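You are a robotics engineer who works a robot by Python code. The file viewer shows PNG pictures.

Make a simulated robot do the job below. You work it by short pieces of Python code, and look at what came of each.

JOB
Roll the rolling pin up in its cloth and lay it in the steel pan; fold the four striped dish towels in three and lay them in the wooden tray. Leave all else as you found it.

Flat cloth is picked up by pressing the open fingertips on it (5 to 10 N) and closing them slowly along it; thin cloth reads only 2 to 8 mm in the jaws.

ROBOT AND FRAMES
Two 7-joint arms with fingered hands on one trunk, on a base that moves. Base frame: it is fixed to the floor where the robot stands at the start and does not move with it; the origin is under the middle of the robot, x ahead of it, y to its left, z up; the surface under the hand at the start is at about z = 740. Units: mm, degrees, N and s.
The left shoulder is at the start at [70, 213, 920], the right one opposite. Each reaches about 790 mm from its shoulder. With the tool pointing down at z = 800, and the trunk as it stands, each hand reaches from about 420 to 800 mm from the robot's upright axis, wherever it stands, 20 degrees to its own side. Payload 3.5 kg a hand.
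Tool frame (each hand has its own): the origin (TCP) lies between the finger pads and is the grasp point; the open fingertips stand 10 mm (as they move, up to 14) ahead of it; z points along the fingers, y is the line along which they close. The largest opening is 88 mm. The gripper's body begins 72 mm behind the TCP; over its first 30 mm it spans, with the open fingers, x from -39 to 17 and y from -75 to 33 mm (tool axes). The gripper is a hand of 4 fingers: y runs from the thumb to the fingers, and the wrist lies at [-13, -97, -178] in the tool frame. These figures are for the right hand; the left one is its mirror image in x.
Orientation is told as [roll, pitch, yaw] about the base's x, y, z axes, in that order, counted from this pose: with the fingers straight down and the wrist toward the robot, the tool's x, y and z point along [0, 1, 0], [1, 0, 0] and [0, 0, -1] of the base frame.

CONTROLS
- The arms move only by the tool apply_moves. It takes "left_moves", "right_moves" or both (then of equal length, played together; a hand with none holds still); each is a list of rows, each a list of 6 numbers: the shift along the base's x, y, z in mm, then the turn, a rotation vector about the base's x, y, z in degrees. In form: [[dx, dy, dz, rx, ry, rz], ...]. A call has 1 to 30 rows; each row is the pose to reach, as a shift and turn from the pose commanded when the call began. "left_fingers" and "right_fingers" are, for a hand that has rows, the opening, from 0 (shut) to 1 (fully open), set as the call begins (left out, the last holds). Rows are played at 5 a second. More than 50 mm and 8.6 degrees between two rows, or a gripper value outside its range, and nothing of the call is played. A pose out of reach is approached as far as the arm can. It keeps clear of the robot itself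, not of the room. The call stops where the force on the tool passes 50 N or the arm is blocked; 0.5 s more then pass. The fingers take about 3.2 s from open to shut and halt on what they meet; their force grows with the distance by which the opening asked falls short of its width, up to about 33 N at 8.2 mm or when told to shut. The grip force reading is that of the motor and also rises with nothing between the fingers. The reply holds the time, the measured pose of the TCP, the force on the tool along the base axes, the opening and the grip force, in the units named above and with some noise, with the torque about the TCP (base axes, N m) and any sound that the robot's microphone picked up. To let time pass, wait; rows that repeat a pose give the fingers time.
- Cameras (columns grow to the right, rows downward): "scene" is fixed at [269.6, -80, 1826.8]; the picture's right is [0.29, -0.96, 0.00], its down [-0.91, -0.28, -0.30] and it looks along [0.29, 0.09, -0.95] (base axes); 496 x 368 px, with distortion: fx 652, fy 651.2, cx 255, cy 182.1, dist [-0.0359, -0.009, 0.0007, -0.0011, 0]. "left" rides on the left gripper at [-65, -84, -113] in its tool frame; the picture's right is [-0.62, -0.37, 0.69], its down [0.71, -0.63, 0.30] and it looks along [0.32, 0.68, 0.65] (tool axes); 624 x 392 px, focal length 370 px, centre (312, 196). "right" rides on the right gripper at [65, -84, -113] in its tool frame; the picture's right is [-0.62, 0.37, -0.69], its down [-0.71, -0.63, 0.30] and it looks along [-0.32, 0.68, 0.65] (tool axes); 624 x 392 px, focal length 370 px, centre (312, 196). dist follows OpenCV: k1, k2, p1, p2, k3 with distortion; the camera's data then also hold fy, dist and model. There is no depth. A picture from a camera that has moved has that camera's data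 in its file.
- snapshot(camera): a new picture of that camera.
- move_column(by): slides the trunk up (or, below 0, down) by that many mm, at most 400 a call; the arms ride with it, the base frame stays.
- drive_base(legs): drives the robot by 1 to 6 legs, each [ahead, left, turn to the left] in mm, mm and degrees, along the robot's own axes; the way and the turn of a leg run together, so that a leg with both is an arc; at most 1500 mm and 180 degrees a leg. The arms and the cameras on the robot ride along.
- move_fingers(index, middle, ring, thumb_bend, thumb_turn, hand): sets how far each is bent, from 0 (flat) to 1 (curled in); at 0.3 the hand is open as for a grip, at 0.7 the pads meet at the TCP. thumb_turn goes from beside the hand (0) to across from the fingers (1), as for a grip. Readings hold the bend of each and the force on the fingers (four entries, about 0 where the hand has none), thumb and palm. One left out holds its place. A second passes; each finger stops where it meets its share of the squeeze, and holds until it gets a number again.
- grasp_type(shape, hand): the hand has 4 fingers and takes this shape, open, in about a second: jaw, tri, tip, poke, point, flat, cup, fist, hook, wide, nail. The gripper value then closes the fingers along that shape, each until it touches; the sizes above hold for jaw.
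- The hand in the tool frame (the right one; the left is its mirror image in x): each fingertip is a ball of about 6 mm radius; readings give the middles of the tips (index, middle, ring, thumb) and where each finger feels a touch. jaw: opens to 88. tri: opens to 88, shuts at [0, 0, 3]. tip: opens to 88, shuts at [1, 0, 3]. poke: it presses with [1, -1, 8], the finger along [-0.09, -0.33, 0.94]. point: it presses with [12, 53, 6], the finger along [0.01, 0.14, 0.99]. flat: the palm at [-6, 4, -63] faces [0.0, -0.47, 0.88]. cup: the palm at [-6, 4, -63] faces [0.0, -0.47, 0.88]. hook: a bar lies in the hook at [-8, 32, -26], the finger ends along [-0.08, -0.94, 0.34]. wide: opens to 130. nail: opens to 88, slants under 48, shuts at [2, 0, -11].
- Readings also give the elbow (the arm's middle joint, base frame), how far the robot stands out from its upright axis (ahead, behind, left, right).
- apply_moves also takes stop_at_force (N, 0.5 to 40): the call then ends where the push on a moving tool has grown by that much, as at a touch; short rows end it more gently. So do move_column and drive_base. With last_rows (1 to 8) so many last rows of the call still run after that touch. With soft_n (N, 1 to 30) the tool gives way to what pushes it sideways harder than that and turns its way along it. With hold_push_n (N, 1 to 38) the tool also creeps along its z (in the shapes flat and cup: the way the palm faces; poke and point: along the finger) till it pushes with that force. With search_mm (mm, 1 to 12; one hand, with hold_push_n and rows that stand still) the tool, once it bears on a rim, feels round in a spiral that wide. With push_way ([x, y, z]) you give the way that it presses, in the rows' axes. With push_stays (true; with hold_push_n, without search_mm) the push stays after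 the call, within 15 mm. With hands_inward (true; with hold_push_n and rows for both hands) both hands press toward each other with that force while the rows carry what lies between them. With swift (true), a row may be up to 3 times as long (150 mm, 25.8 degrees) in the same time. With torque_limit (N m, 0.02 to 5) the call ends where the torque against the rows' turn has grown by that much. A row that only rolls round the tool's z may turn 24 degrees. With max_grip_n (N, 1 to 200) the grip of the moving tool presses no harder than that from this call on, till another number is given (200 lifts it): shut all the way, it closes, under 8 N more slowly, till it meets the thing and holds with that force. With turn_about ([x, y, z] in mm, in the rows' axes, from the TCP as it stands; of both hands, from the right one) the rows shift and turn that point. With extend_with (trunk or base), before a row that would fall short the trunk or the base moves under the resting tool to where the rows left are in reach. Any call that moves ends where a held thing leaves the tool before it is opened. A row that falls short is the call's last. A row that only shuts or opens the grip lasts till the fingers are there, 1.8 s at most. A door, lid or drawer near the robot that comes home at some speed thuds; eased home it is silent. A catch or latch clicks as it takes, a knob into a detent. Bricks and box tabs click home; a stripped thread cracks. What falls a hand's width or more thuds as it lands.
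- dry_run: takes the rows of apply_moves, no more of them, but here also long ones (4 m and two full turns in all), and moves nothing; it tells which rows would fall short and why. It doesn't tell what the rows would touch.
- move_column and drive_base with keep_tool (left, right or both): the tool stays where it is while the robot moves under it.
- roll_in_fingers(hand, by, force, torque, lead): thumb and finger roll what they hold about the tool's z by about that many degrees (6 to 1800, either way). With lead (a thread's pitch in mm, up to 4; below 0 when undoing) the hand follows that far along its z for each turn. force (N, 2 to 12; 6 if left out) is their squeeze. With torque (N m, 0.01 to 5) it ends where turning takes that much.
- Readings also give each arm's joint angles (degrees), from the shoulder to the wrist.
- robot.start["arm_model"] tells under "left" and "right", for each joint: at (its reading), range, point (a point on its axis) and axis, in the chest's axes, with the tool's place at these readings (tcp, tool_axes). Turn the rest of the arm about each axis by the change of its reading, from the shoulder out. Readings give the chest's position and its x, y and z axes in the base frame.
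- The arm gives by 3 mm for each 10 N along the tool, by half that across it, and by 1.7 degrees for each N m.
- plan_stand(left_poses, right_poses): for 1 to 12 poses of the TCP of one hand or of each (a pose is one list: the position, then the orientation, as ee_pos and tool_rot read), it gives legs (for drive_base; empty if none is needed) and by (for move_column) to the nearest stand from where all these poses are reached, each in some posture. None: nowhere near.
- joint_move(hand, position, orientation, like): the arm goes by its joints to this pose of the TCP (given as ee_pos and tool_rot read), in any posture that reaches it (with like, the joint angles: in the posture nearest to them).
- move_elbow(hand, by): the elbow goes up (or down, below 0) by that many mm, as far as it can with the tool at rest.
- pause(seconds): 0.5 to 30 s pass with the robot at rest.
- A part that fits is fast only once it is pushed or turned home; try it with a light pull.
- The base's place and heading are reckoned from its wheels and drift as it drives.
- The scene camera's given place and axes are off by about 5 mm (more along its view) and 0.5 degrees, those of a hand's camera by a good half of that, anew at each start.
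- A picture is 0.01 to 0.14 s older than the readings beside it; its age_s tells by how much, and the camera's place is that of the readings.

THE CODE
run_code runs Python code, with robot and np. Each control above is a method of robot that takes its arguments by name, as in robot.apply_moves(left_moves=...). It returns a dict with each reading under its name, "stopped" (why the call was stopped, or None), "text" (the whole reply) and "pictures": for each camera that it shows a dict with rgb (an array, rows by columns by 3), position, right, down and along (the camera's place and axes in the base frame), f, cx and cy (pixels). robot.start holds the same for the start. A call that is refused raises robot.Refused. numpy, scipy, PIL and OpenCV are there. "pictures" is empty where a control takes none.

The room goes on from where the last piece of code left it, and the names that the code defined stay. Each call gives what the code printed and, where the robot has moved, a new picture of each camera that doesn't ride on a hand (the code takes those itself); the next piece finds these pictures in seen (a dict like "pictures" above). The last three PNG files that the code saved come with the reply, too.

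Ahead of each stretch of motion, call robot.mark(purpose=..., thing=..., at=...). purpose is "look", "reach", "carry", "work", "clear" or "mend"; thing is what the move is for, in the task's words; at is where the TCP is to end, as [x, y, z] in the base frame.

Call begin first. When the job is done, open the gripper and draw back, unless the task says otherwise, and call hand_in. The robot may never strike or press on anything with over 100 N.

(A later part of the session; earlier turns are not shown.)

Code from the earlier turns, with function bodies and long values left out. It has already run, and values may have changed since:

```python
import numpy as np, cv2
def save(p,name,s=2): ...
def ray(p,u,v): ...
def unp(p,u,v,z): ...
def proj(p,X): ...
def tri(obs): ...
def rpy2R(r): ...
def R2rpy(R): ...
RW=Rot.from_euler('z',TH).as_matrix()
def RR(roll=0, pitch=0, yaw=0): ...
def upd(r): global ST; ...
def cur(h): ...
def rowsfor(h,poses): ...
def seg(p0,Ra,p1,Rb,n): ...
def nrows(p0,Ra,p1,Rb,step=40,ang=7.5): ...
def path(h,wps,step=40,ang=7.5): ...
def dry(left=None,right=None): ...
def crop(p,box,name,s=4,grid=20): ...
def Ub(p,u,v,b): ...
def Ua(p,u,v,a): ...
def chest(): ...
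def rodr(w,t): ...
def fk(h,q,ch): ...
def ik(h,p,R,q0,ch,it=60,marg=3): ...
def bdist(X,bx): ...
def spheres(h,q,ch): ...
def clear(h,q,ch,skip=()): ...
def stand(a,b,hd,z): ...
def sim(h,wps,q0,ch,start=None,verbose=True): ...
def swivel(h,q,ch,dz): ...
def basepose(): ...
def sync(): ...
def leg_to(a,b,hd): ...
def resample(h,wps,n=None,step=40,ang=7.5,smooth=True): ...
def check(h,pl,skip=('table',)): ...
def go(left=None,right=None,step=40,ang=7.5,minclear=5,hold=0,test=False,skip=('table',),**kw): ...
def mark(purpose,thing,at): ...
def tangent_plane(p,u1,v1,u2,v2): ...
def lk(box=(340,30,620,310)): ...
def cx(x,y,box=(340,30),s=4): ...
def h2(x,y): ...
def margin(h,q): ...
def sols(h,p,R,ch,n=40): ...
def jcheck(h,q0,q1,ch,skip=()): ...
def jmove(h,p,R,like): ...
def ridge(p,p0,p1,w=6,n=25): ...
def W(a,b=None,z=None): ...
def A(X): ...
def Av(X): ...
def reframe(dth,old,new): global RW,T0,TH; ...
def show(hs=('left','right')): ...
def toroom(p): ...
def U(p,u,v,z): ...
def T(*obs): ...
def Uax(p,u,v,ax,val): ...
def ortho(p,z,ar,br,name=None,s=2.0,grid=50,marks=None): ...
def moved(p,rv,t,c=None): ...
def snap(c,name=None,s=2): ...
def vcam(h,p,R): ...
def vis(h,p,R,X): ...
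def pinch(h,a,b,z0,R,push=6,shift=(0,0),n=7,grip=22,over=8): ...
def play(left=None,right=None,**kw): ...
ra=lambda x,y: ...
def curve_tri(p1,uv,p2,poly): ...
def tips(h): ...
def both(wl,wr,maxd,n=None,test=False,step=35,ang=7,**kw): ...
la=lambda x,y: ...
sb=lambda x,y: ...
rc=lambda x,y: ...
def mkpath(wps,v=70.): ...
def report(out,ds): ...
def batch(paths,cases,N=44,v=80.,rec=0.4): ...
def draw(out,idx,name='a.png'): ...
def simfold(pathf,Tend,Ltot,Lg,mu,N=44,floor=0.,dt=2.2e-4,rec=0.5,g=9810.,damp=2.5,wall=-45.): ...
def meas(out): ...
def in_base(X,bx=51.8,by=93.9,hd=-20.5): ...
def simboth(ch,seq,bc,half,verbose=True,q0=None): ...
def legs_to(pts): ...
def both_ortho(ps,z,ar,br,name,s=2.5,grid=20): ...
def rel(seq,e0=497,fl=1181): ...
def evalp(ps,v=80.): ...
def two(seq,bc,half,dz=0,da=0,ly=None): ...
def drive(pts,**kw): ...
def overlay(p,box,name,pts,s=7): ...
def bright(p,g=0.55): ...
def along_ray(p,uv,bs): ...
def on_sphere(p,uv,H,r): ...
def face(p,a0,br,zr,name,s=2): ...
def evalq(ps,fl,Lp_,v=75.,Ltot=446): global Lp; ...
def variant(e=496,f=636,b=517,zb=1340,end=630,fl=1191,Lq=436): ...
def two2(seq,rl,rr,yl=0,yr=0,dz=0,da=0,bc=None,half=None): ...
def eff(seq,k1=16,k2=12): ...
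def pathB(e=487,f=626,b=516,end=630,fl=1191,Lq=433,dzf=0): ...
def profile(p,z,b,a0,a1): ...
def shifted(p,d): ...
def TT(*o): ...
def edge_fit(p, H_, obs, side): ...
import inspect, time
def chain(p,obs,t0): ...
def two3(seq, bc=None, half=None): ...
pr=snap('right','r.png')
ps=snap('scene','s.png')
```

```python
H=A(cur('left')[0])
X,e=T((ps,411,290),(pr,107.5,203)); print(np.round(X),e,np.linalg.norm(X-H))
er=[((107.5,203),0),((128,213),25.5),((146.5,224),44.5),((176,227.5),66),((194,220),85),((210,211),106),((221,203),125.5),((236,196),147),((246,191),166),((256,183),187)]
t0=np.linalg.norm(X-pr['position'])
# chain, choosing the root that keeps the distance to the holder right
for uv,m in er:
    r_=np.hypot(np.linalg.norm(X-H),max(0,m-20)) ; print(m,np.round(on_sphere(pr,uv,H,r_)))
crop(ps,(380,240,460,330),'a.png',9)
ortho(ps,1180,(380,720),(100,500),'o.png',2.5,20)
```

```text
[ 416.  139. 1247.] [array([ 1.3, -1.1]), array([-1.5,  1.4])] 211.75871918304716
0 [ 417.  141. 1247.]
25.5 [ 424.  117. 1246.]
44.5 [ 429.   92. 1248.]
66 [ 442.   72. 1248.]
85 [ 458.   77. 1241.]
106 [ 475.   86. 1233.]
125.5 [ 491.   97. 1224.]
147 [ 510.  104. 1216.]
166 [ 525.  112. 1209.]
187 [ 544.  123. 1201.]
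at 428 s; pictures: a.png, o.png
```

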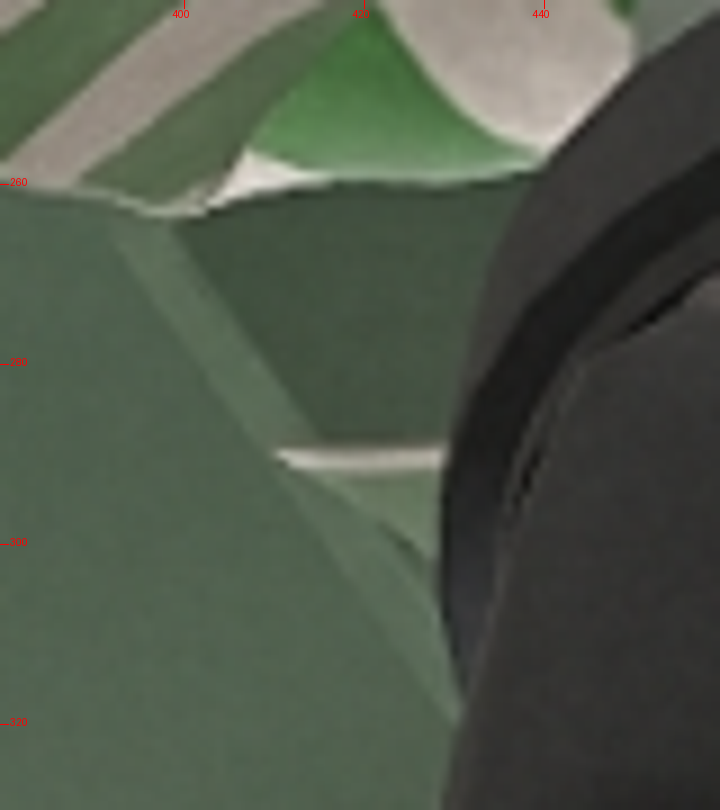

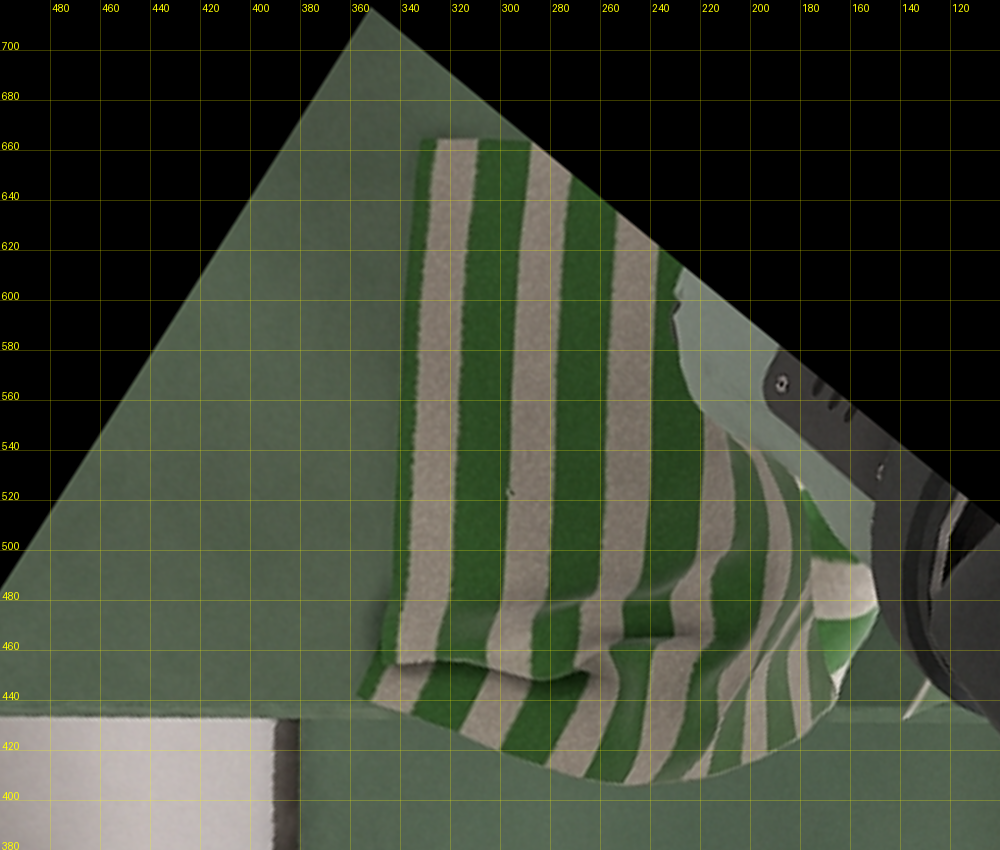

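```python
for P in ((615,40,1450),(600,60,1450),(630,20,1440)):
  for rpy in ((-22,-10,55),(-22,-15,45),(-30,-10,60),(-15,-15,35),(-35,-15,70)):
        pl_=resample('left',[(W(P),RR(*rpy))],None,20,7); e,c,q=check('left',pl_,())
        print(P,rpy,round(e,1),c,q)
Gp=np.array([[a,b,z] for a in (550,590,630) for b in (-20,20,60) for z in (1230,1270,1330)],float)
for P in ((500,-60,1300),(480,-80,1290),(490,-40,1270),(470,-100,1300)):
    for rpy in ((50,0,0),(50,0,-20),(50,0,-40),(60,0,-30)):
        pl_=resample('right',[(W(P),RR(*rpy))],None,20,7); e,c,q=check('right',pl_,())
        print(P,rpy,vis('right',W(P),RR(*rpy),Gp).mean().round(2),round(e),end=' | ')
    print()
for ro in (45,60,70):
    for y in (-50,-65,-80):
        pl_=resample('right',[(W(585,30,1255),RR(ro,0,y))],None,20,7); e,c,q=check('right',pl_,()); print(ro,y,round(e,1),c,q)
```

```text
(615, 40, 1450) (-22, -10, 55) 189.5 (136, 'bwall', 'cam') [118. -20. -25.   7. -14. -88.  91.]
(615, 40, 1450) (-22, -15, 45) 76.3 (144, 'bwall', 'palm') [125. -20. -25.   5. -11. -69.  77.]
(615, 40, 1450) (-30, -10, 60) 90.2 (161, 'bwall', 'palm') [139. -20.  16.  36.  48. -44.  43.]
(615, 40, 1450) (-15, -15, 35) 108.7 (142, 'bwall', 'palm') [125. -20. -20.  11. -15. -74.  72.]
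(615, 40, 1450) (-35, -15, 70) 148.9 (189, 'bwall', 'cam') [141. -20.  25.  46.  68. -36.  42.]
(600, 60, 1450) (-22, -10, 55) 81.6 (152, 'bwall', 'cam') [132. -20. -25.  20.  -0. -75.  78.]
(600, 60, 1450) (-22, -15, 45) 60.2 (159, 'bwall', 'palm') [140. -20.  11.  34.  40. -49.  32.]
(600, 60, 1450) (-30, -10, 60) 88.5 (177, 'bwall', 'palm') [136. -20.  21.  28.  64. -46.  29.]
(600, 60, 1450) (-15, -15, 35) 48.6 (152, 'bwall', 'palm') [129. -20. -23.  11. -17. -70.  72.]
(600, 60, 1450) (-35, -15, 70) 114.6 (195, 'bwall', 'palm') [142. -20.  26.  46.  67. -32.  41.]
(630, 20, 1440) (-22, -10, 55) 100.5 (149, 'bwall', 'palm') [124. -20. -32.   5. -30. -68. 106.]
(630, 20, 1440) (-22, -15, 45) 86.3 (138, 'bwall', 'palm') [135. -20.   9.  31.  32. -47.  38.]
(630, 20, 1440) (-30, -10, 60) 128.4 (165, 'bwall', 'palm') [136. -20.  19.  33.  54. -52.  43.]
(630, 20, 1440) (-15, -15, 35) 189.4 (133, 'bwall', 'palm') [118. -20. -21.   9. -14. -79.  73.]
(630, 20, 1440) (-35, -15, 70) 170.5 (179, 'bwall', 'cam') [132. -20.  34.  30.  81. -29.  29.]
(500, -60, 1300) (50, 0, 0) 0.96 0 | (500, -60, 1300) (50, 0, -20) 1.0 0 | (500, -60, 1300) (50, 0, -40) 0.93 0 | (500, -60, 1300) (60, 0, -30) 1.0 0 | 
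(480, -80, 1290) (50, 0, 0) 1.0 0 | (480, -80, 1290) (50, 0, -20) 1.0 0 | (480, -80, 1290) (50, 0, -40) 0.85 0 | (480, -80, 1290) (60, 0, -30) 0.96 0 | 
(490, -40, 1270) (50, 0, 0) 0.89 0 | (490, -40, 1270) (50, 0, -20) 1.0 0 | (490, -40, 1270) (50, 0, -40) 0.93 0 | (490, -40, 1270) (60, 0, -30) 1.0 0 | 
(470, -100, 1300) (50, 0, 0) 1.0 0 | (470, -100, 1300) (50, 0, -20) 0.96 0 | (470, -100, 1300) (50, 0, -40) 0.78 0 | (470, -100, 1300) (60, 0, -30) 0.96 0 | 
45 -50 0.1 (96, 'shelf', 'palm') [119.   2.  73.  61.  67.  18.  33.]
45 -65 0.1 (96, 'shelf', 'palm') [118. -13.  69.  41.  77.  16.  41.]
45 -80 22.7 (90, 'shelf', 'palm') [118. -20.  61.  33.  81.  10.  52.]
60 -50 0.1 (77, 'shelf', 'palm') [112.  12.  81.  77.  60.  38.  39.]
60 -65 0.1 (77, 'shelf', 'palm') [113.  -2.  79.  62.  76.  39.  56.]
60 -80 3.8 (76, 'shelf', 'palm') [115. -20.  62.  39.  81.  23.  66.]
70 -50 0.1 (63, 'shelf', 'palm') [105.  18.  85.  84.  50.  50.  36.]
70 -65 0.1 (63, 'shelf', 'palm') [106.   3.  87.  70.  74.  57.  58.]
70 -80 0.3 (63, 'shelf', 'palm') [115. -19.  59.  47.  81.  31.  80.]
at 428 s; pictures: none, as the robot has not moved
```

```python
wl=[(W(530,65,1445),RR(-28,-18,30)),(W(622,10,1425),RR(-33,-24,10))]; wr=[(W(478,-85,1285),RR(55,0,-25))]
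ok=go(left=wl,right=wr,test=True,skip=(),step=12,ang=6)
if ok:
    mark('work','green dish towel',(622,10,1425))
    r=go(left=wl,right=wr,skip=(),step=12,ang=6); show()
    time.sleep(2)
    pl=snap('left','l.png'); pr=snap('right','r.png')
```

```text
check left 18 rows (np.float64(0.10688814091997163), (113, 'bwall', 'palm'), array([131.,  -9.,  42.,  32.,  27., -24.,   1.]))
check right 18 rows (np.float64(0.2702548373792496), (114, 'shelf', 'palm'), array([123.,  52.,  79., 109.,  47.,  14.,  13.]))
t 432.7 stop  base [-105.9   44.2   -0.3] chest z 1270.9
  left [ 622.9   11.2 1425. ] rpy [-33.2 -23.9  10.1] F [ 0.1  0.1 -0.7] w 0.0 gf 22.5 elb [ 192.  197. 1450.] q [132.  -8.  40.  35.  25. -24.   4.]
  right [ 479.3  -84.2 1285.5] rpy [ 54.7  -0.1 -24.8] F [0.3 0.5 0.4] w 27.9 gf 0.0 elb [ 134. -384. 1378.] q [123.  52.  80. 109.  47.  14.  13.]
pic 210 left at [ 494.4   -4.2 1510. ]
pic 211 right at [ 379.2  -99.4 1404.4]
at 435 s; pictures: scene, l.png, r.png
```

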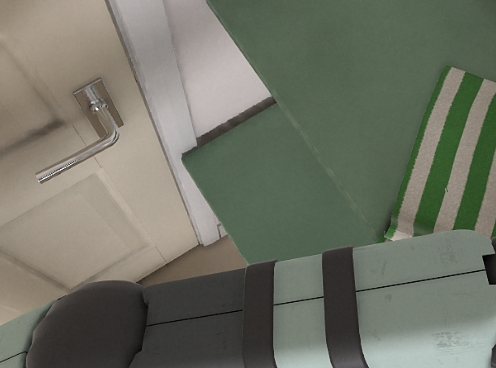

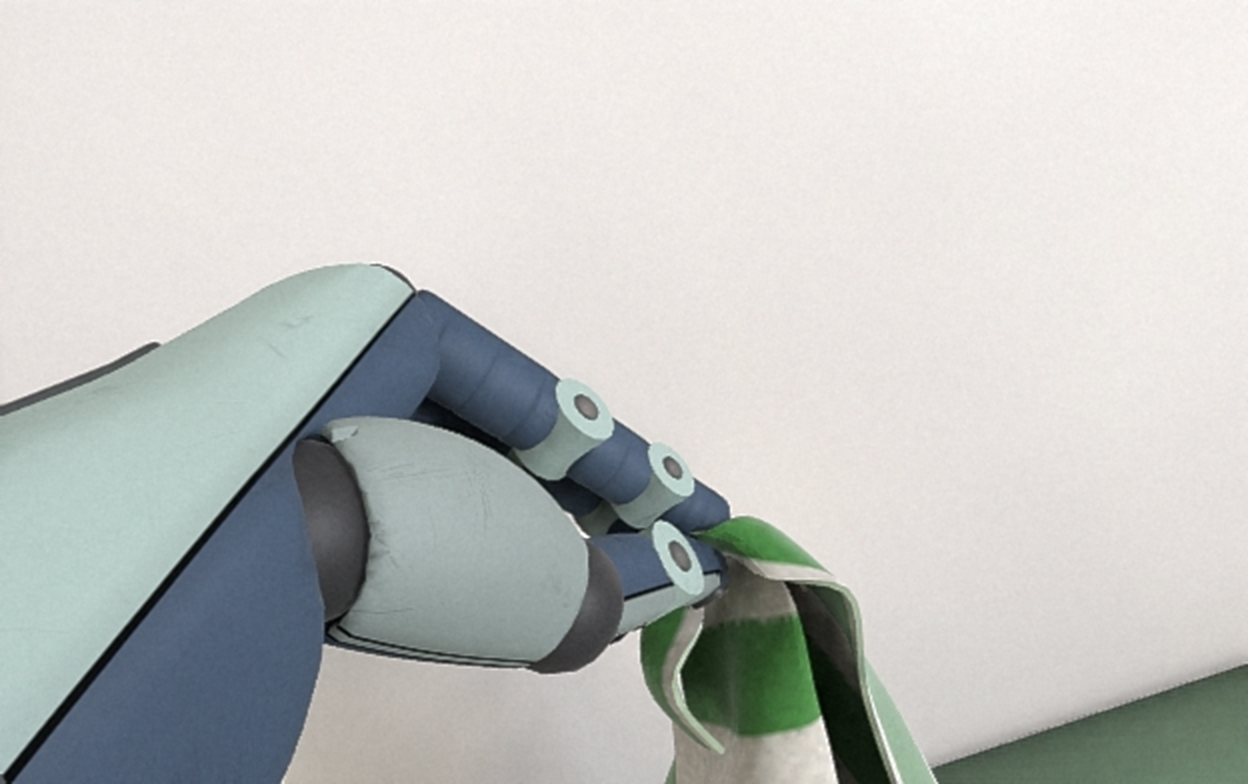

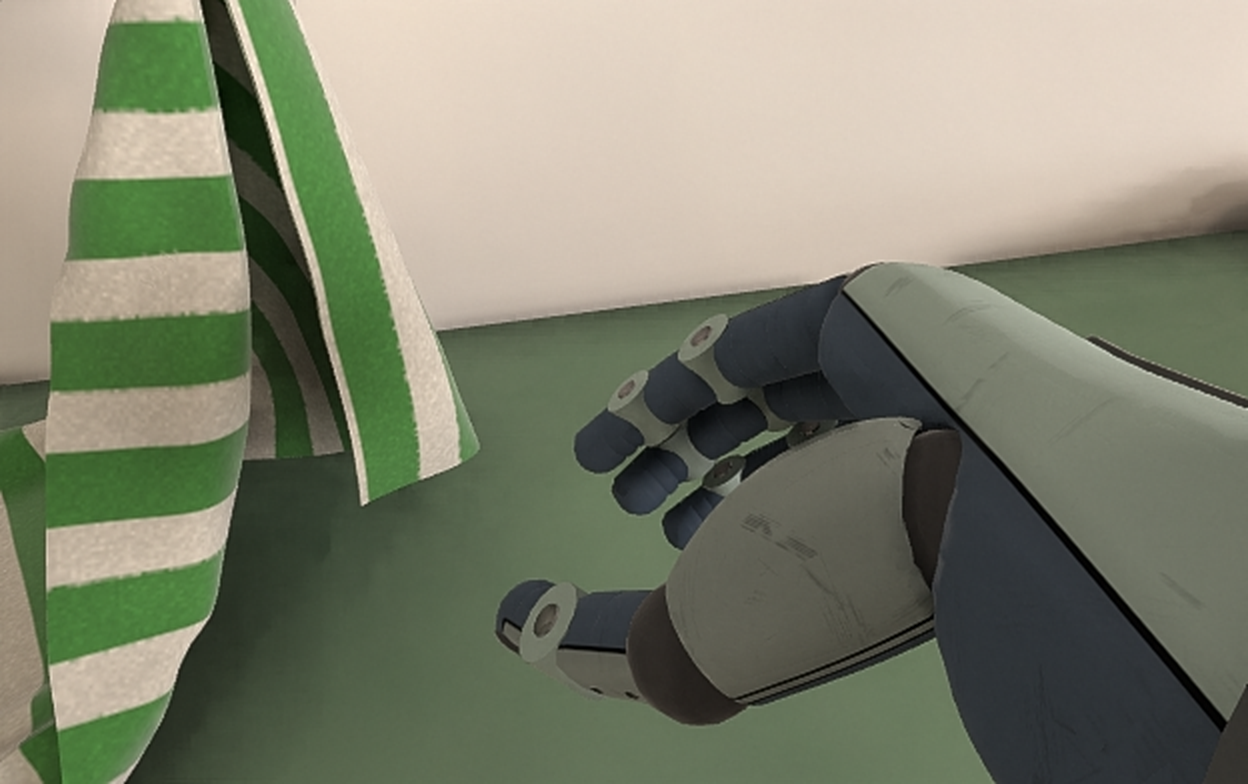

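```python
H=A(cur('left')[0])
crop(pr,(150,170,260,270),'a.png',9)
er=[((181.5,252.5),0),((184.3,250.8),4),((209,240),25.5),((231,231),44.5),((239.5,223.5),60)]
for r0 in (205,212,220,228):
    print(r0,[np.round(on_sphere(pr,uv,H,np.hypot(r0,m-20))).astype(int).tolist() for uv,m in er])
d=ray(pr,181.5,252.5); d/=np.linalg.norm(d)
for t in (270,285,300,315,330):
    c=chain(pr,er[:4],t); print(t,np.round(c).astype(int).tolist(),np.round(np.linalg.norm(c-H,axis=1)))
```

```text
205 [[538, -8, 1238], [540, -9, 1238], [547, -24, 1238], [555, -37, 1236], [567, -40, 1230]]
212 [[551, -1, 1225], [552, -2, 1225], [560, -18, 1224], [568, -32, 1223], [579, -36, 1219]]
220 [[563, 6, 1212], [564, 4, 1212], [573, -12, 1212], [581, -28, 1211], [591, -32, 1208]]
228 [[573, 12, 1202], [575, 10, 1202], [584, -7, 1201], [592, -24, 1200], [602, -29, 1198]]
270 [[553, 0, 1223], [556, 0, 1221], [572, -13, 1213], [584, -27, 1208]] [214. 215. 219. 223.]
285 [[562, 6, 1213], [566, 5, 1211], [581, -9, 1204], [592, -24, 1201]] [220. 222. 226. 229.]
300 [[572, 11, 1203], [575, 11, 1201], [589, -5, 1196], [599, -21, 1194]] [228. 229. 232. 235.]
315 [[582, 17, 1193], [585, 16, 1191], [598, -1, 1188], [605, -19, 1188]] [236. 237. 239. 239.]
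330 [[591, 22, 1183], [595, 21, 1181], [604, 2, 1181], [611, -17, 1182]] [244. 246. 245. 245.]
at 435 s; pictures: a.png
```

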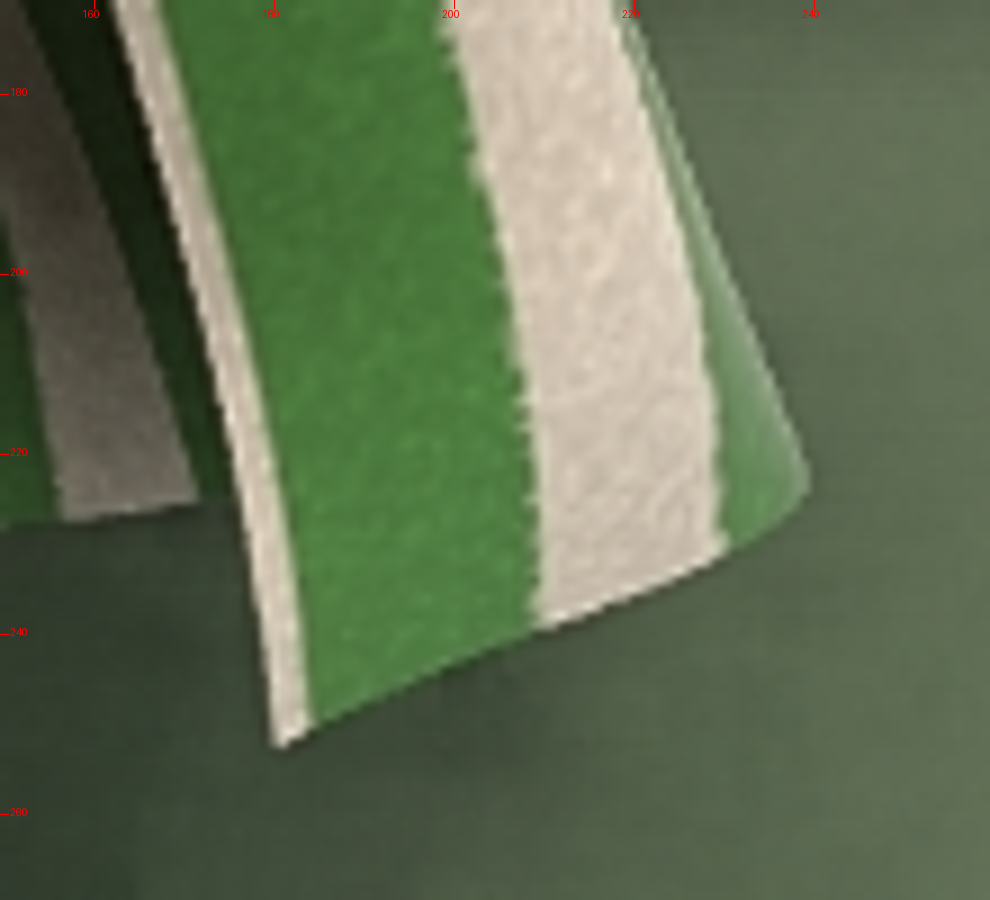

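```python
u_=np.array([-.62,.78,.15]); u_/=np.linalg.norm(u_); v_=np.array([.3,.03,.95]); v_-=u_*(u_@v_); v_/=np.linalg.norm(v_); n_=-np.cross(u_,v_)
C2=np.array([558,3,1218.]); Pp=C2-14*u_+14*v_; print(n_,Pp)
res=[]
for ro in (45,60,75,90):
  for pi in (-60,-45,-30,-15,0):
    for y in (-60,-70,-80,-90,-100,-110):
        R=RR(ro,pi,y); Q=RW.T@R
        pl_=resample('right',[(W(Pp-40*Q[:,2]),R),(W(Pp),R)],None,20,7); e,c,q=check('right',pl_,())
        if e<2 and c[0]>10: res.append((round(Q[:,1]@n_,2),round(-Q[:,2]@u_,2),round(Q[:,2]@v_,2),ro,pi,y,c,q.tolist()))
for r_ in sorted(res,reverse=True)[:16]: print(r_)
```

```text
[-0.7 -0.6  0.3] [ 570.7   -7.2 1229.3]
(np.float64(0.49), np.float64(0.49), np.float64(0.03), 75, 0, -80, (30, 'shelf', 'palm'), [123.0, -19.0, 40.0, 70.0, 75.0, 22.0, 107.0])
(np.float64(0.49), np.float64(0.48), np.float64(-0.23), 60, 0, -80, (51, 'shelf', 'palm'), [124.0, -16.0, 47.0, 63.0, 76.0, 12.0, 86.0])
(np.float64(0.49), np.float64(0.44), np.float64(-0.47), 45, 0, -80, (70, 'shelf', 'palm'), [120.0, -20.0, 49.0, 41.0, 81.0, -0.0, 60.0])
(np.float64(0.4), np.float64(0.49), np.float64(-0.44), 45, -15, -70, (62, 'shelf', 'palm'), [123.0, -17.0, 47.0, 58.0, 77.0, 11.0, 60.0])
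(np.float64(0.4), np.float64(0.46), np.float64(-0.21), 60, -15, -70, (44, 'shelf', 'palm'), [124.0, -13.0, 47.0, 73.0, 75.0, 28.0, 79.0])
(np.float64(0.4), np.float64(0.4), np.float64(0.04), 75, -15, -70, (19, 'shelf', 'w7'), [124.0, -17.0, 36.0, 80.0, 72.0, 37.0, 101.0])
(np.float64(0.34), np.float64(0.35), np.float64(-0.23), 60, 0, -70, (51, 'shelf', 'palm'), [121.0, -3.0, 61.0, 73.0, 75.0, 28.0, 76.0])
(np.float64(0.34), np.float64(0.34), np.float64(0.03), 75, 0, -70, (30, 'shelf', 'palm'), [120.0, -4.0, 53.0, 81.0, 73.0, 41.0, 95.0])
(np.float64(0.34), np.float64(0.33), np.float64(-0.47), 45, 0, -70, (70, 'shelf', 'palm'), [122.0, -8.0, 59.0, 58.0, 77.0, 11.0, 58.0])
(np.float64(0.28), np.float64(0.54), np.float64(-0.36), 45, -30, -60, (51, 'shelf', 'palm'), [124.0, -14.0, 45.0, 72.0, 75.0, 28.0, 59.0])
(np.float64(0.28), np.float64(0.44), np.float64(-0.15), 60, -30, -60, (31, 'shelf', 'w7'), [123.0, -9.0, 45.0, 83.0, 72.0, 45.0, 72.0])
(np.float64(0.24), np.float64(0.38), np.float64(-0.44), 45, -15, -60, (62, 'shelf', 'palm'), [121.0, -4.0, 60.0, 70.0, 75.0, 27.0, 52.0])
(np.float64(0.24), np.float64(0.32), np.float64(-0.21), 60, -15, -60, (44, 'shelf', 'palm'), [117.0, 4.0, 64.0, 82.0, 72.0, 47.0, 61.0])
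(np.float64(0.24), np.float64(0.24), np.float64(0.03), 75, -15, -60, (20, 'shelf', 'w7'), [107.0, 14.0, 71.0, 90.0, 58.0, 70.0, 52.0])
(np.float64(0.18), np.float64(0.21), np.float64(-0.48), 45, 0, -60, (70, 'shelf', 'palm'), [118.0, 3.0, 71.0, 67.0, 75.0, 22.0, 47.0])
(np.float64(0.18), np.float64(0.2), np.float64(-0.24), 60, 0, -60, (51, 'shelf', 'palm'), [115.0, 10.0, 73.0, 82.0, 70.0, 40.0, 59.0])
at 435 s; pictures: none, as the robot has not moved
```

```python
bl=[(102,10),(109,55),(115,88),(123,125),(125,155),(124,188),(124,210),(119,245),(112,277),(103,310),(87,345),(68,380)]
for m0 in (85,125.5):
    mm=[m0+40.5*(i//2)+21.5*(i%2) for i in range(len(bl))]
    print(m0,[np.round(on_sphere(pr,uv,H,m-30)).astype(int).tolist() for uv,m in zip(bl,mm)])
print([np.round(U(pr,*uv,1178)).tolist() for uv in bl[-4:]])
print('left cam',[np.round(on_sphere(pl,uv,H,r_)).tolist() for uv,r_ in (((401,309),15),((409,362),36))])
```

```text
85 [[612, 12, 1363], [599, 12, 1343], [587, 11, 1328], [571, 8, 1312], [555, 6, 1302], [536, 3, 1294], [558, 25, 1261], [545, 32, 1244], [532, 38, 1230], [520, 47, 1213], [504, 57, 1201], [490, 70, 1187]]
125.5 [[676, 42, 1352], [668, 47, 1323], [661, 51, 1301], [649, 51, 1275], [637, 55, 1255], [622, 60, 1233], [616, 66, 1215], [595, 71, 1196], [575, 77, 1181], [556, 85, 1164], [534, 94, 1153], [514, 107, 1140]]
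[[577.0, 79.0, 1178.0], [546.0, 74.0, 1178.0], [518.0, 75.0, 1178.0], [495.0, 77.0, 1178.0]]
left cam [[605.0, -9.0, 1407.0], [590.0, -4.0, 1397.0]]
at 435 s; pictures: none, as the robot has not moved
```

```python
Rp=RR(68,0,-76)
ok=go(right=[(W(505,-48,1252),Rp)],test=True,skip=(),step=15,ang=7)
if ok:
    mark('reach','green dish towel',(505,-48,1252))
    r=go(right=[(W(505,-48,1252),Rp)],skip=(),step=15,ang=7,right_fingers=0.5); show(['right'])
    pr2=snap('right','r.png'); print(tips('right'))
```

```text
check right 8 rows (np.float64(0.1077029408141345), (64, 'shelf', 'palm'), array([135.,  -5.,  50.,  99.,  81.,  23., 109.]))
t 437.4 stop  base [-106.    44.2   -0.3] chest z 1271.2
  right [ 505.3  -47.2 1252.9] rpy [ 67.9   0.1 -75.8] F [0.9 1.6 0.3] w 43.5 gf 0.1 elb [ 185. -135. 1461.] q [134.  -2.  53.  99.  84.  25. 108.]
pic 212 right at [ 406.2   14.3 1356.6]
[[ 516.5  -73.1 1256. ]
 [ 511.5  -74.5 1243. ]
 [ 503.7  -75.9 1230.6]
 [ 500.   -19.1 1252.5]]
at 437 s; pictures: scene, r.png
```

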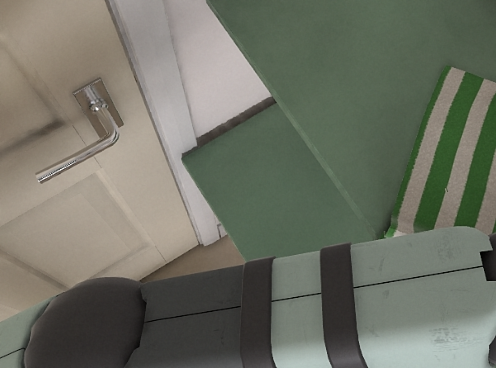

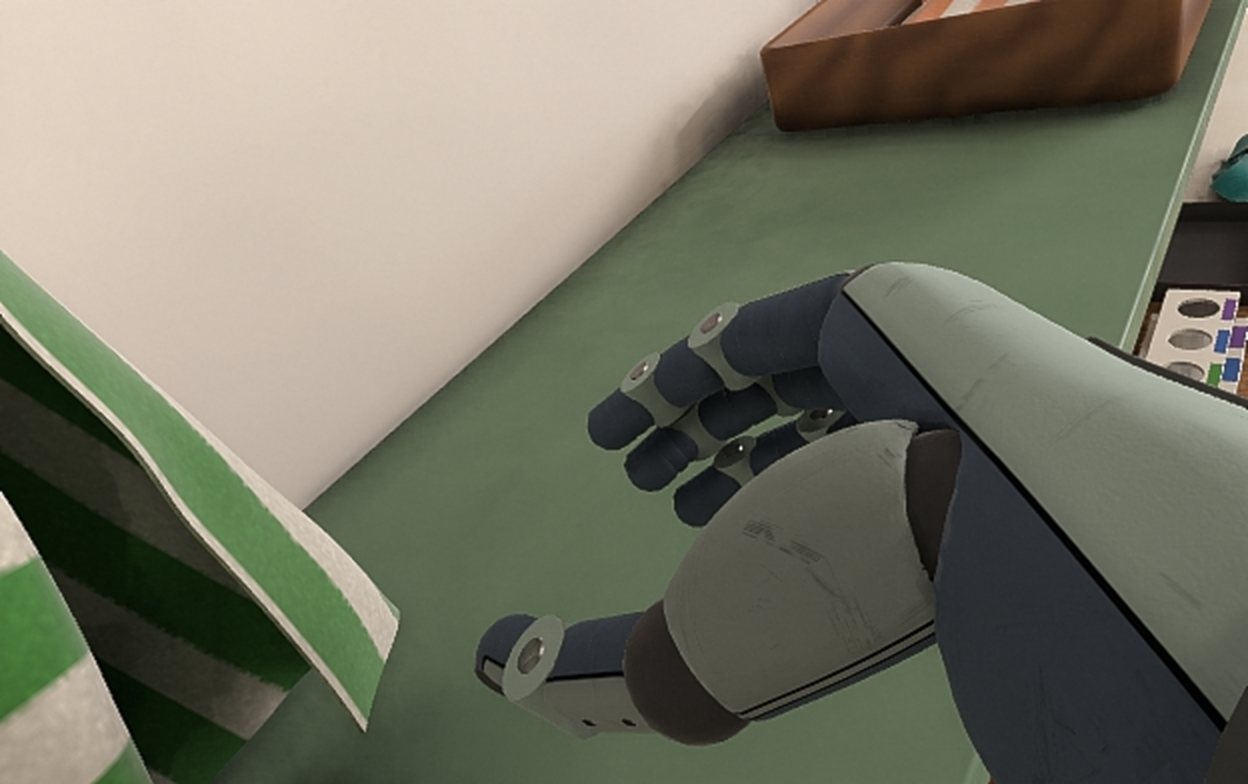

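```python
crop(pr2,(120,260,230,380),'a.png',9)
print('corner',TT((pr,181.3,252.7),(pr2,182.3,366)))
print('25',TT((pr,209,240),(pr2,192,331)))
print('44',TT((pr,231,231),(pr2,199.3,310)))
hem=[(181,252),(175,215),(167,180),(158,145),(148,110),(138,78),(128,45),(117,15)]
print([ (np.round(X).astype(int).tolist(),e) for X,e in (curve_tri(pr2,uv,pr,hem) for uv in ((170,350),(155,333),(130,303),(100,270),(75,238)))])
lap=[(109,55),(115,88),(123,125),(125,155),(124,188),(124,210),(119,245),(112,277)]
print([ (np.round(X).astype(int).tolist(),e) for X,e in (curve_tri(pr2,uv,pr,lap) for uv in ((20,279),(45,325),(65,368)))])
```

```text
corner ([557.4, 3.7, 1215.7], np.float64(2.9))
25 ([572.5, -12.3, 1211.6], np.float64(0.9))
44 ([587.4, -25.3, 1204.8], np.float64(0.0))
[([559, 2, 1225], np.float64(0.1)), ([563, 2, 1235], np.float64(0.2)), ([569, 0, 1253], np.float64(0.3)), ([576, -1, 1272], np.float64(0.2)), ([578, -2, 1289], np.float64(0.1))]
[([581, 21, 1288], np.float64(0.1)), ([573, 27, 1270], np.float64(0.3)), ([567, 33, 1252], np.float64(0.1))]
at 437 s; pictures: a.png
```

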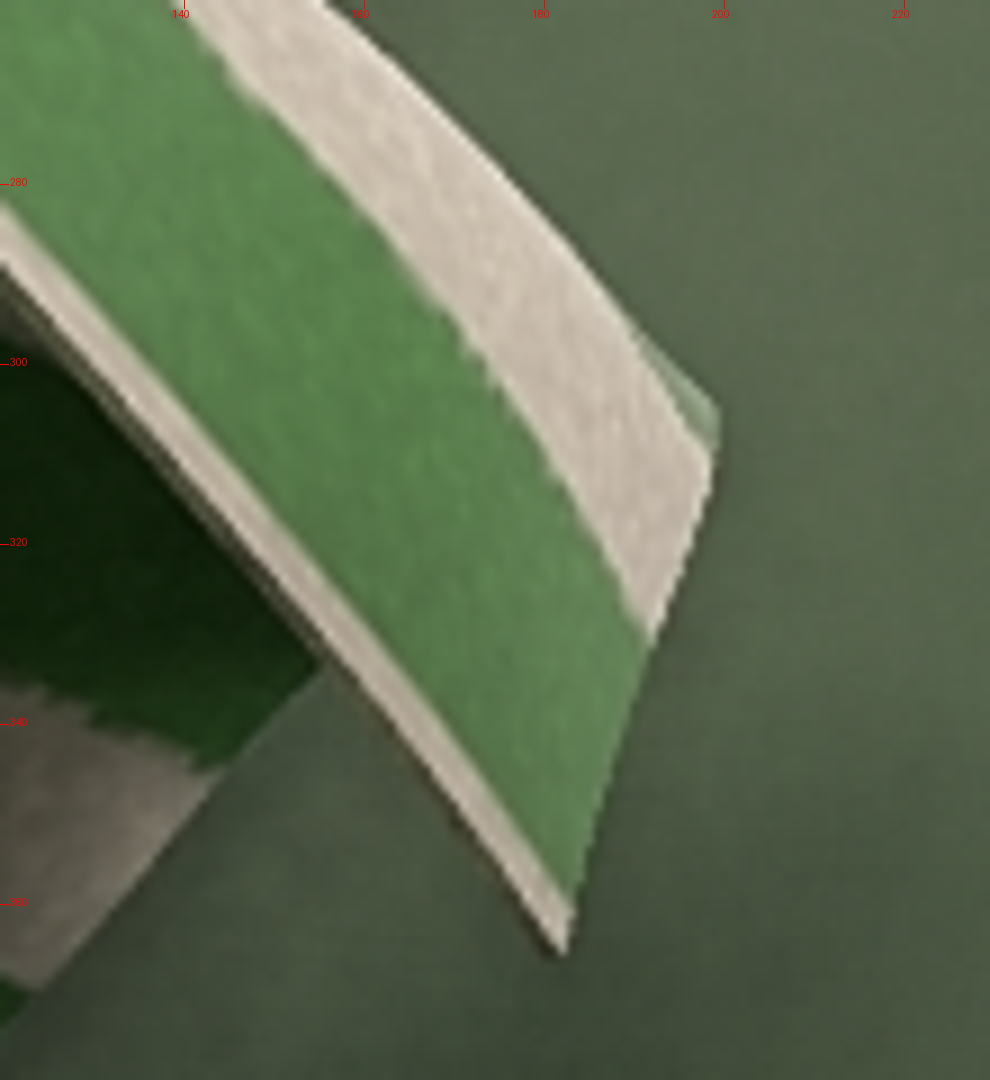

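```python
w=[(W(548,-16,1238),Rp),(W(575,-11,1231),Rp)]
ok=go(right=w,test=True,skip=(),step=12)
if not ok:
    Rp=RR(68,0,-73); w=[(W(548,-16,1238),Rp),(W(575,-11,1231),Rp)]; ok=go(right=w,test=True,skip=(),step=12)
if ok:
    mark('reach','green dish towel',(575,-11,1231))
    r=go(right=w,skip=(),step=12); show(['right'])
    pr3=snap('right','r.png'); print(tips('right'))
```

```text
check right 7 rows (np.float64(0.292479118649909), (42, 'shelf', 'palm'), array([124., -12.,  46.,  73.,  73.,  23.,  94.]))
t 439.3 stop  base [-105.9   44.2   -0.3] chest z 1270.6
  right [ 575.1  -10.  1231.7] rpy [ 67.8   0.1 -75.8] F [0.5 1.4 0.4] w 43.5 gf 0.1 elb [ 200.  -83. 1421.] q [126. -13.  43.  74.  71.  20.  96.]
pic 213 right at [ 475.9   51.1 1335.8]
[[ 586.4  -35.9 1234.8]
 [ 581.2  -37.3 1221.8]
 [ 573.5  -38.7 1209.4]
 [ 569.8   18.1 1231.3]]
at 439 s; pictures: scene, r.png
```

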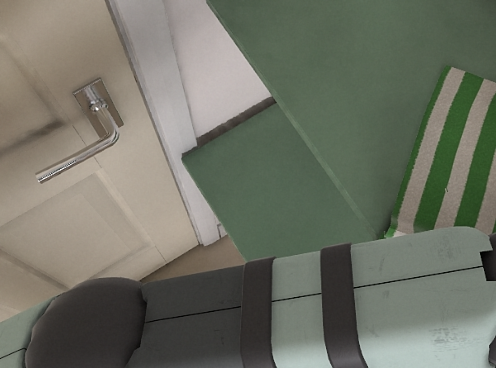

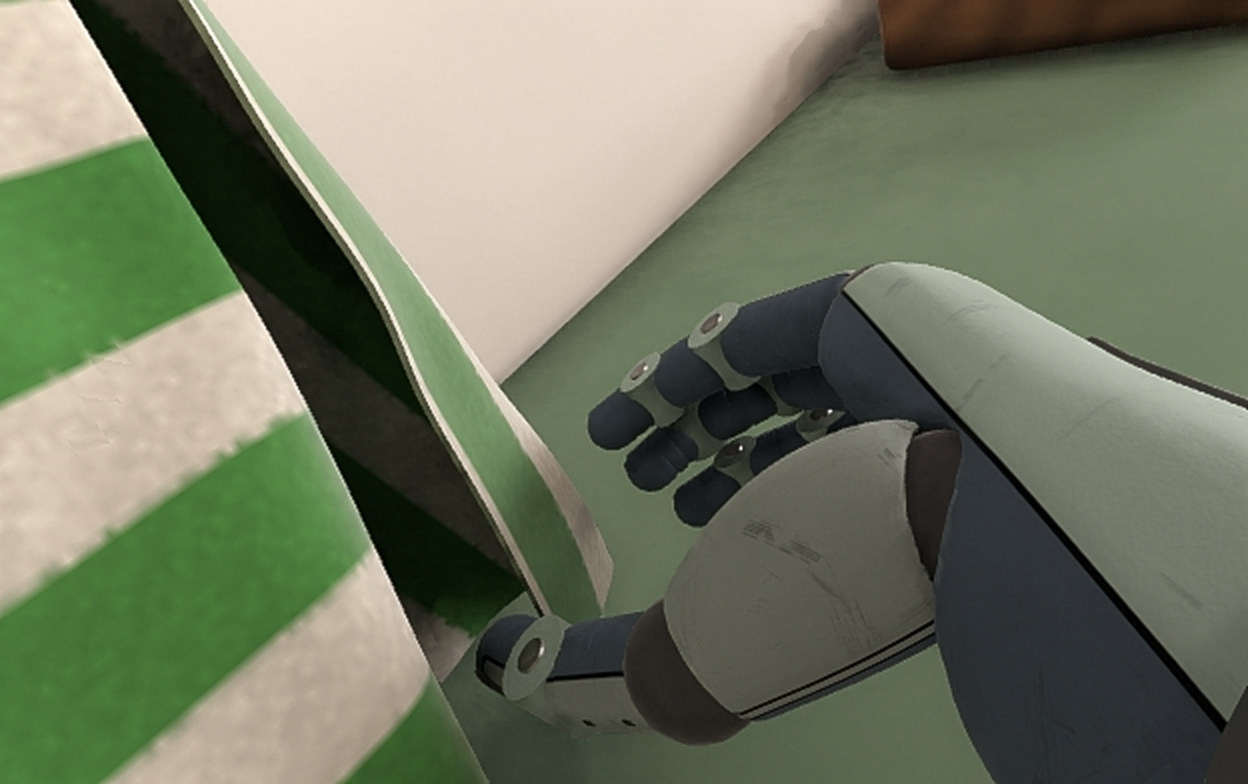

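```python
print(proj(pr3,[[563,2,1235],[569,0,1253],[576,-1,1272]]))
hem3=[(271,306),(250,272),(230,236),(212,200),(198,165),(182,135)]
print([(np.round(X).astype(int).tolist(),e) for X,e in (curve_tri(pr2,uv,pr3,hem3) for uv in ((155,333),(130,303),(100,270)))])
mark('work','green dish towel',(572,-43,1231))
r=go(right=[(W(577,-25,1231),Rp),(W(572,-43,1231),Rp)],skip=(),step=6); show(['right'])
time.sleep(.5)
pr4=snap('right','r.png'); print(tips('right'))
```

```text
[[295.1 291.8]
 [269.1 250.6]
 [236.  205.4]]
[([595, -1, 1211], np.float64(0.0)), ([598, -2, 1235], np.float64(0.1)), ([595, -3, 1262], np.float64(0.3))]
t 441.1 stop  base [-105.9   44.2   -0.3] chest z 1270.7
  right [ 571.6  -42.6 1231.4] rpy [ 67.8   0.1 -75.8] F [0.6 1.1 0.6] w 43.5 gf 0.1 elb [ 201. -110. 1433.] q [128.  -8.  42.  81.  70.  23.  97.]
pic 214 right at [ 472.6   18.8 1335.1]
[[ 582.8  -68.5 1234.5]
 [ 577.7  -69.9 1221.5]
 [ 569.9  -71.3 1209.1]
 [ 566.3  -14.5 1231. ]]
at 441 s; pictures: scene, r.png
```

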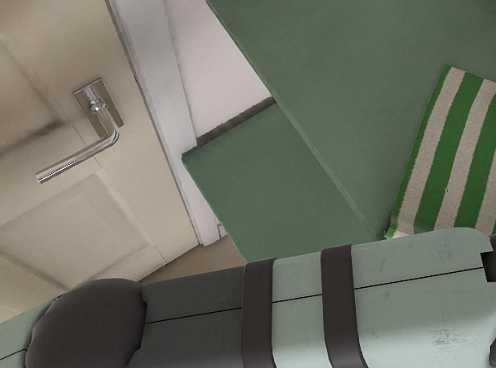

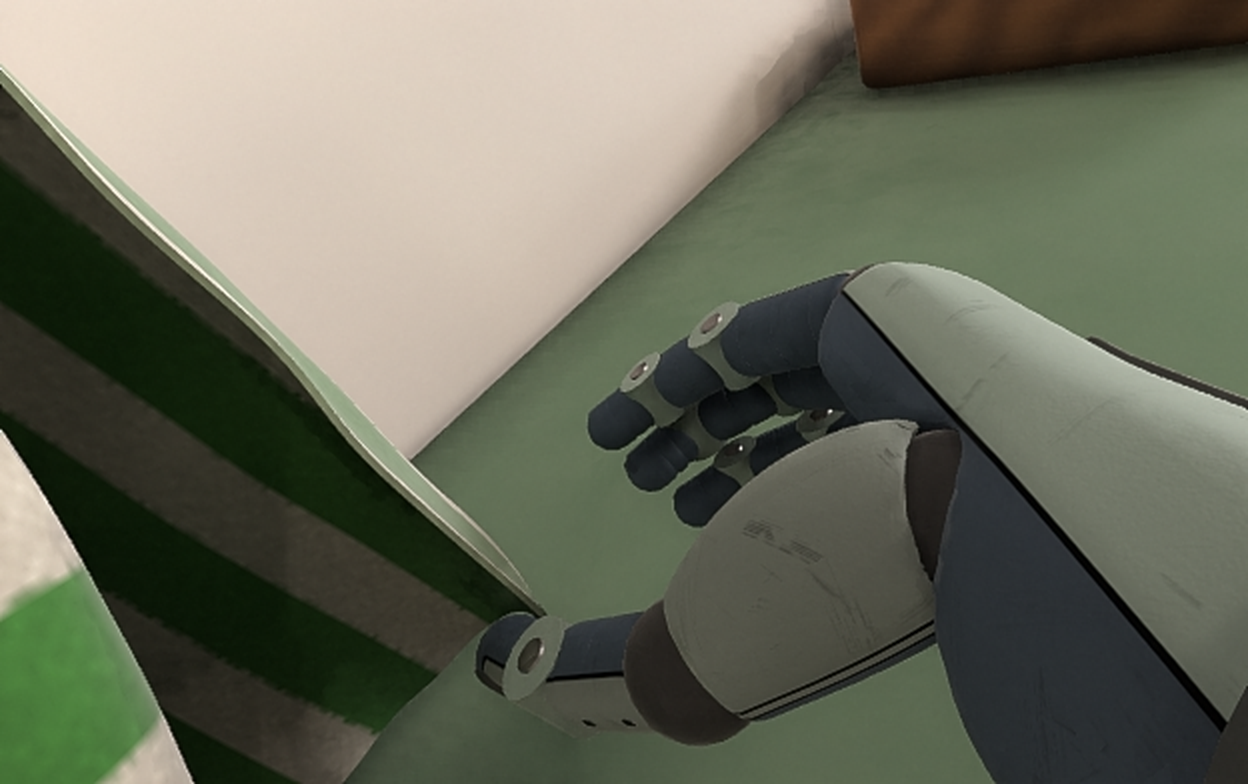

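```python
hem4=[(272,308),(240,280),(205,251),(175,221),(150,194),(125,168),(90,132),(50,88),(0,36)]
H=A(cur('left')[0]); print(H)
print('pr3 vs pr4',[(np.round(X).astype(int).tolist(),e) for X,e in (curve_tri(pr3,uv,pr4,hem4) for uv in hem3)])
print('pr3 vs pr',[(np.round(X).astype(int).tolist(),e) for X,e in (curve_tri(pr3,uv,pr,hem) for uv in hem3)])
print('pr4 vs pr',[(np.round(X).astype(int).tolist(),e) for X,e in (curve_tri(pr4,uv,pr,hem) for uv in hem4)])
t=tips('right'); P_,R_=cur('right'); Q=RW.T@R_
pts=[(t[3]+7*Q[:,1]-k*Q[:,2],'red') for k in (0,10,20)]+[((557.4,3.7,1215.7),'yellow'),((569,0,1253),'yellow')]
q=dict(pr4,rgb=(255*(pr4['rgb']/255.)**.6).astype(np.uint8))
overlay(q,(150,200,340,392),'a.png',pts,6)
q=dict(pr3,rgb=(255*(pr3['rgb']/255.)**.6).astype(np.uint8))
overlay(q,(170,170,360,392),'b.png',[((557.4,3.7,1215.7),'yellow'),((569,0,1253),'yellow'),((572.5,-12.3,1211.6),'red'),((587.4,-25.3,1204.8),'red')],5)
```

```text
[ 623.    12.9 1424.9]
pr3 vs pr4 [([1187, -260, 557], np.float64(10.7)), ([1173, -253, 715], np.float64(0.0)), ([821, -102, 1090], np.float64(0.2)), ([726, -63, 1196], np.float64(0.2)), ([673, -43, 1249], np.float64(0.1)), ([654, -34, 1276], np.float64(0.1))]
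pr3 vs pr [([575, 8, 1227], np.float64(0.3)), ([580, 6, 1243], np.float64(0.3)), ([582, 4, 1260], np.float64(0.1)), ([584, 2, 1275], np.float64(0.3)), ([584, 0, 1289], np.float64(0.2)), ([585, -1, 1299], np.float64(0.1))]
pr4 vs pr [([541, -11, 1259], np.float64(0.2)), ([549, -11, 1268], np.float64(0.3)), ([556, -10, 1278], np.float64(0.1)), ([561, -9, 1288], np.float64(0.2)), ([564, -9, 1297], np.float64(0.3)), ([568, -9, 1305], np.float64(0.3)), ([572, -9, 1315], np.float64(0.2)), ([576, -8, 1327], np.float64(0.3)), ([580, -8, 1339], np.float64(0.3))]
at 441 s; pictures: a.png, b.png
```

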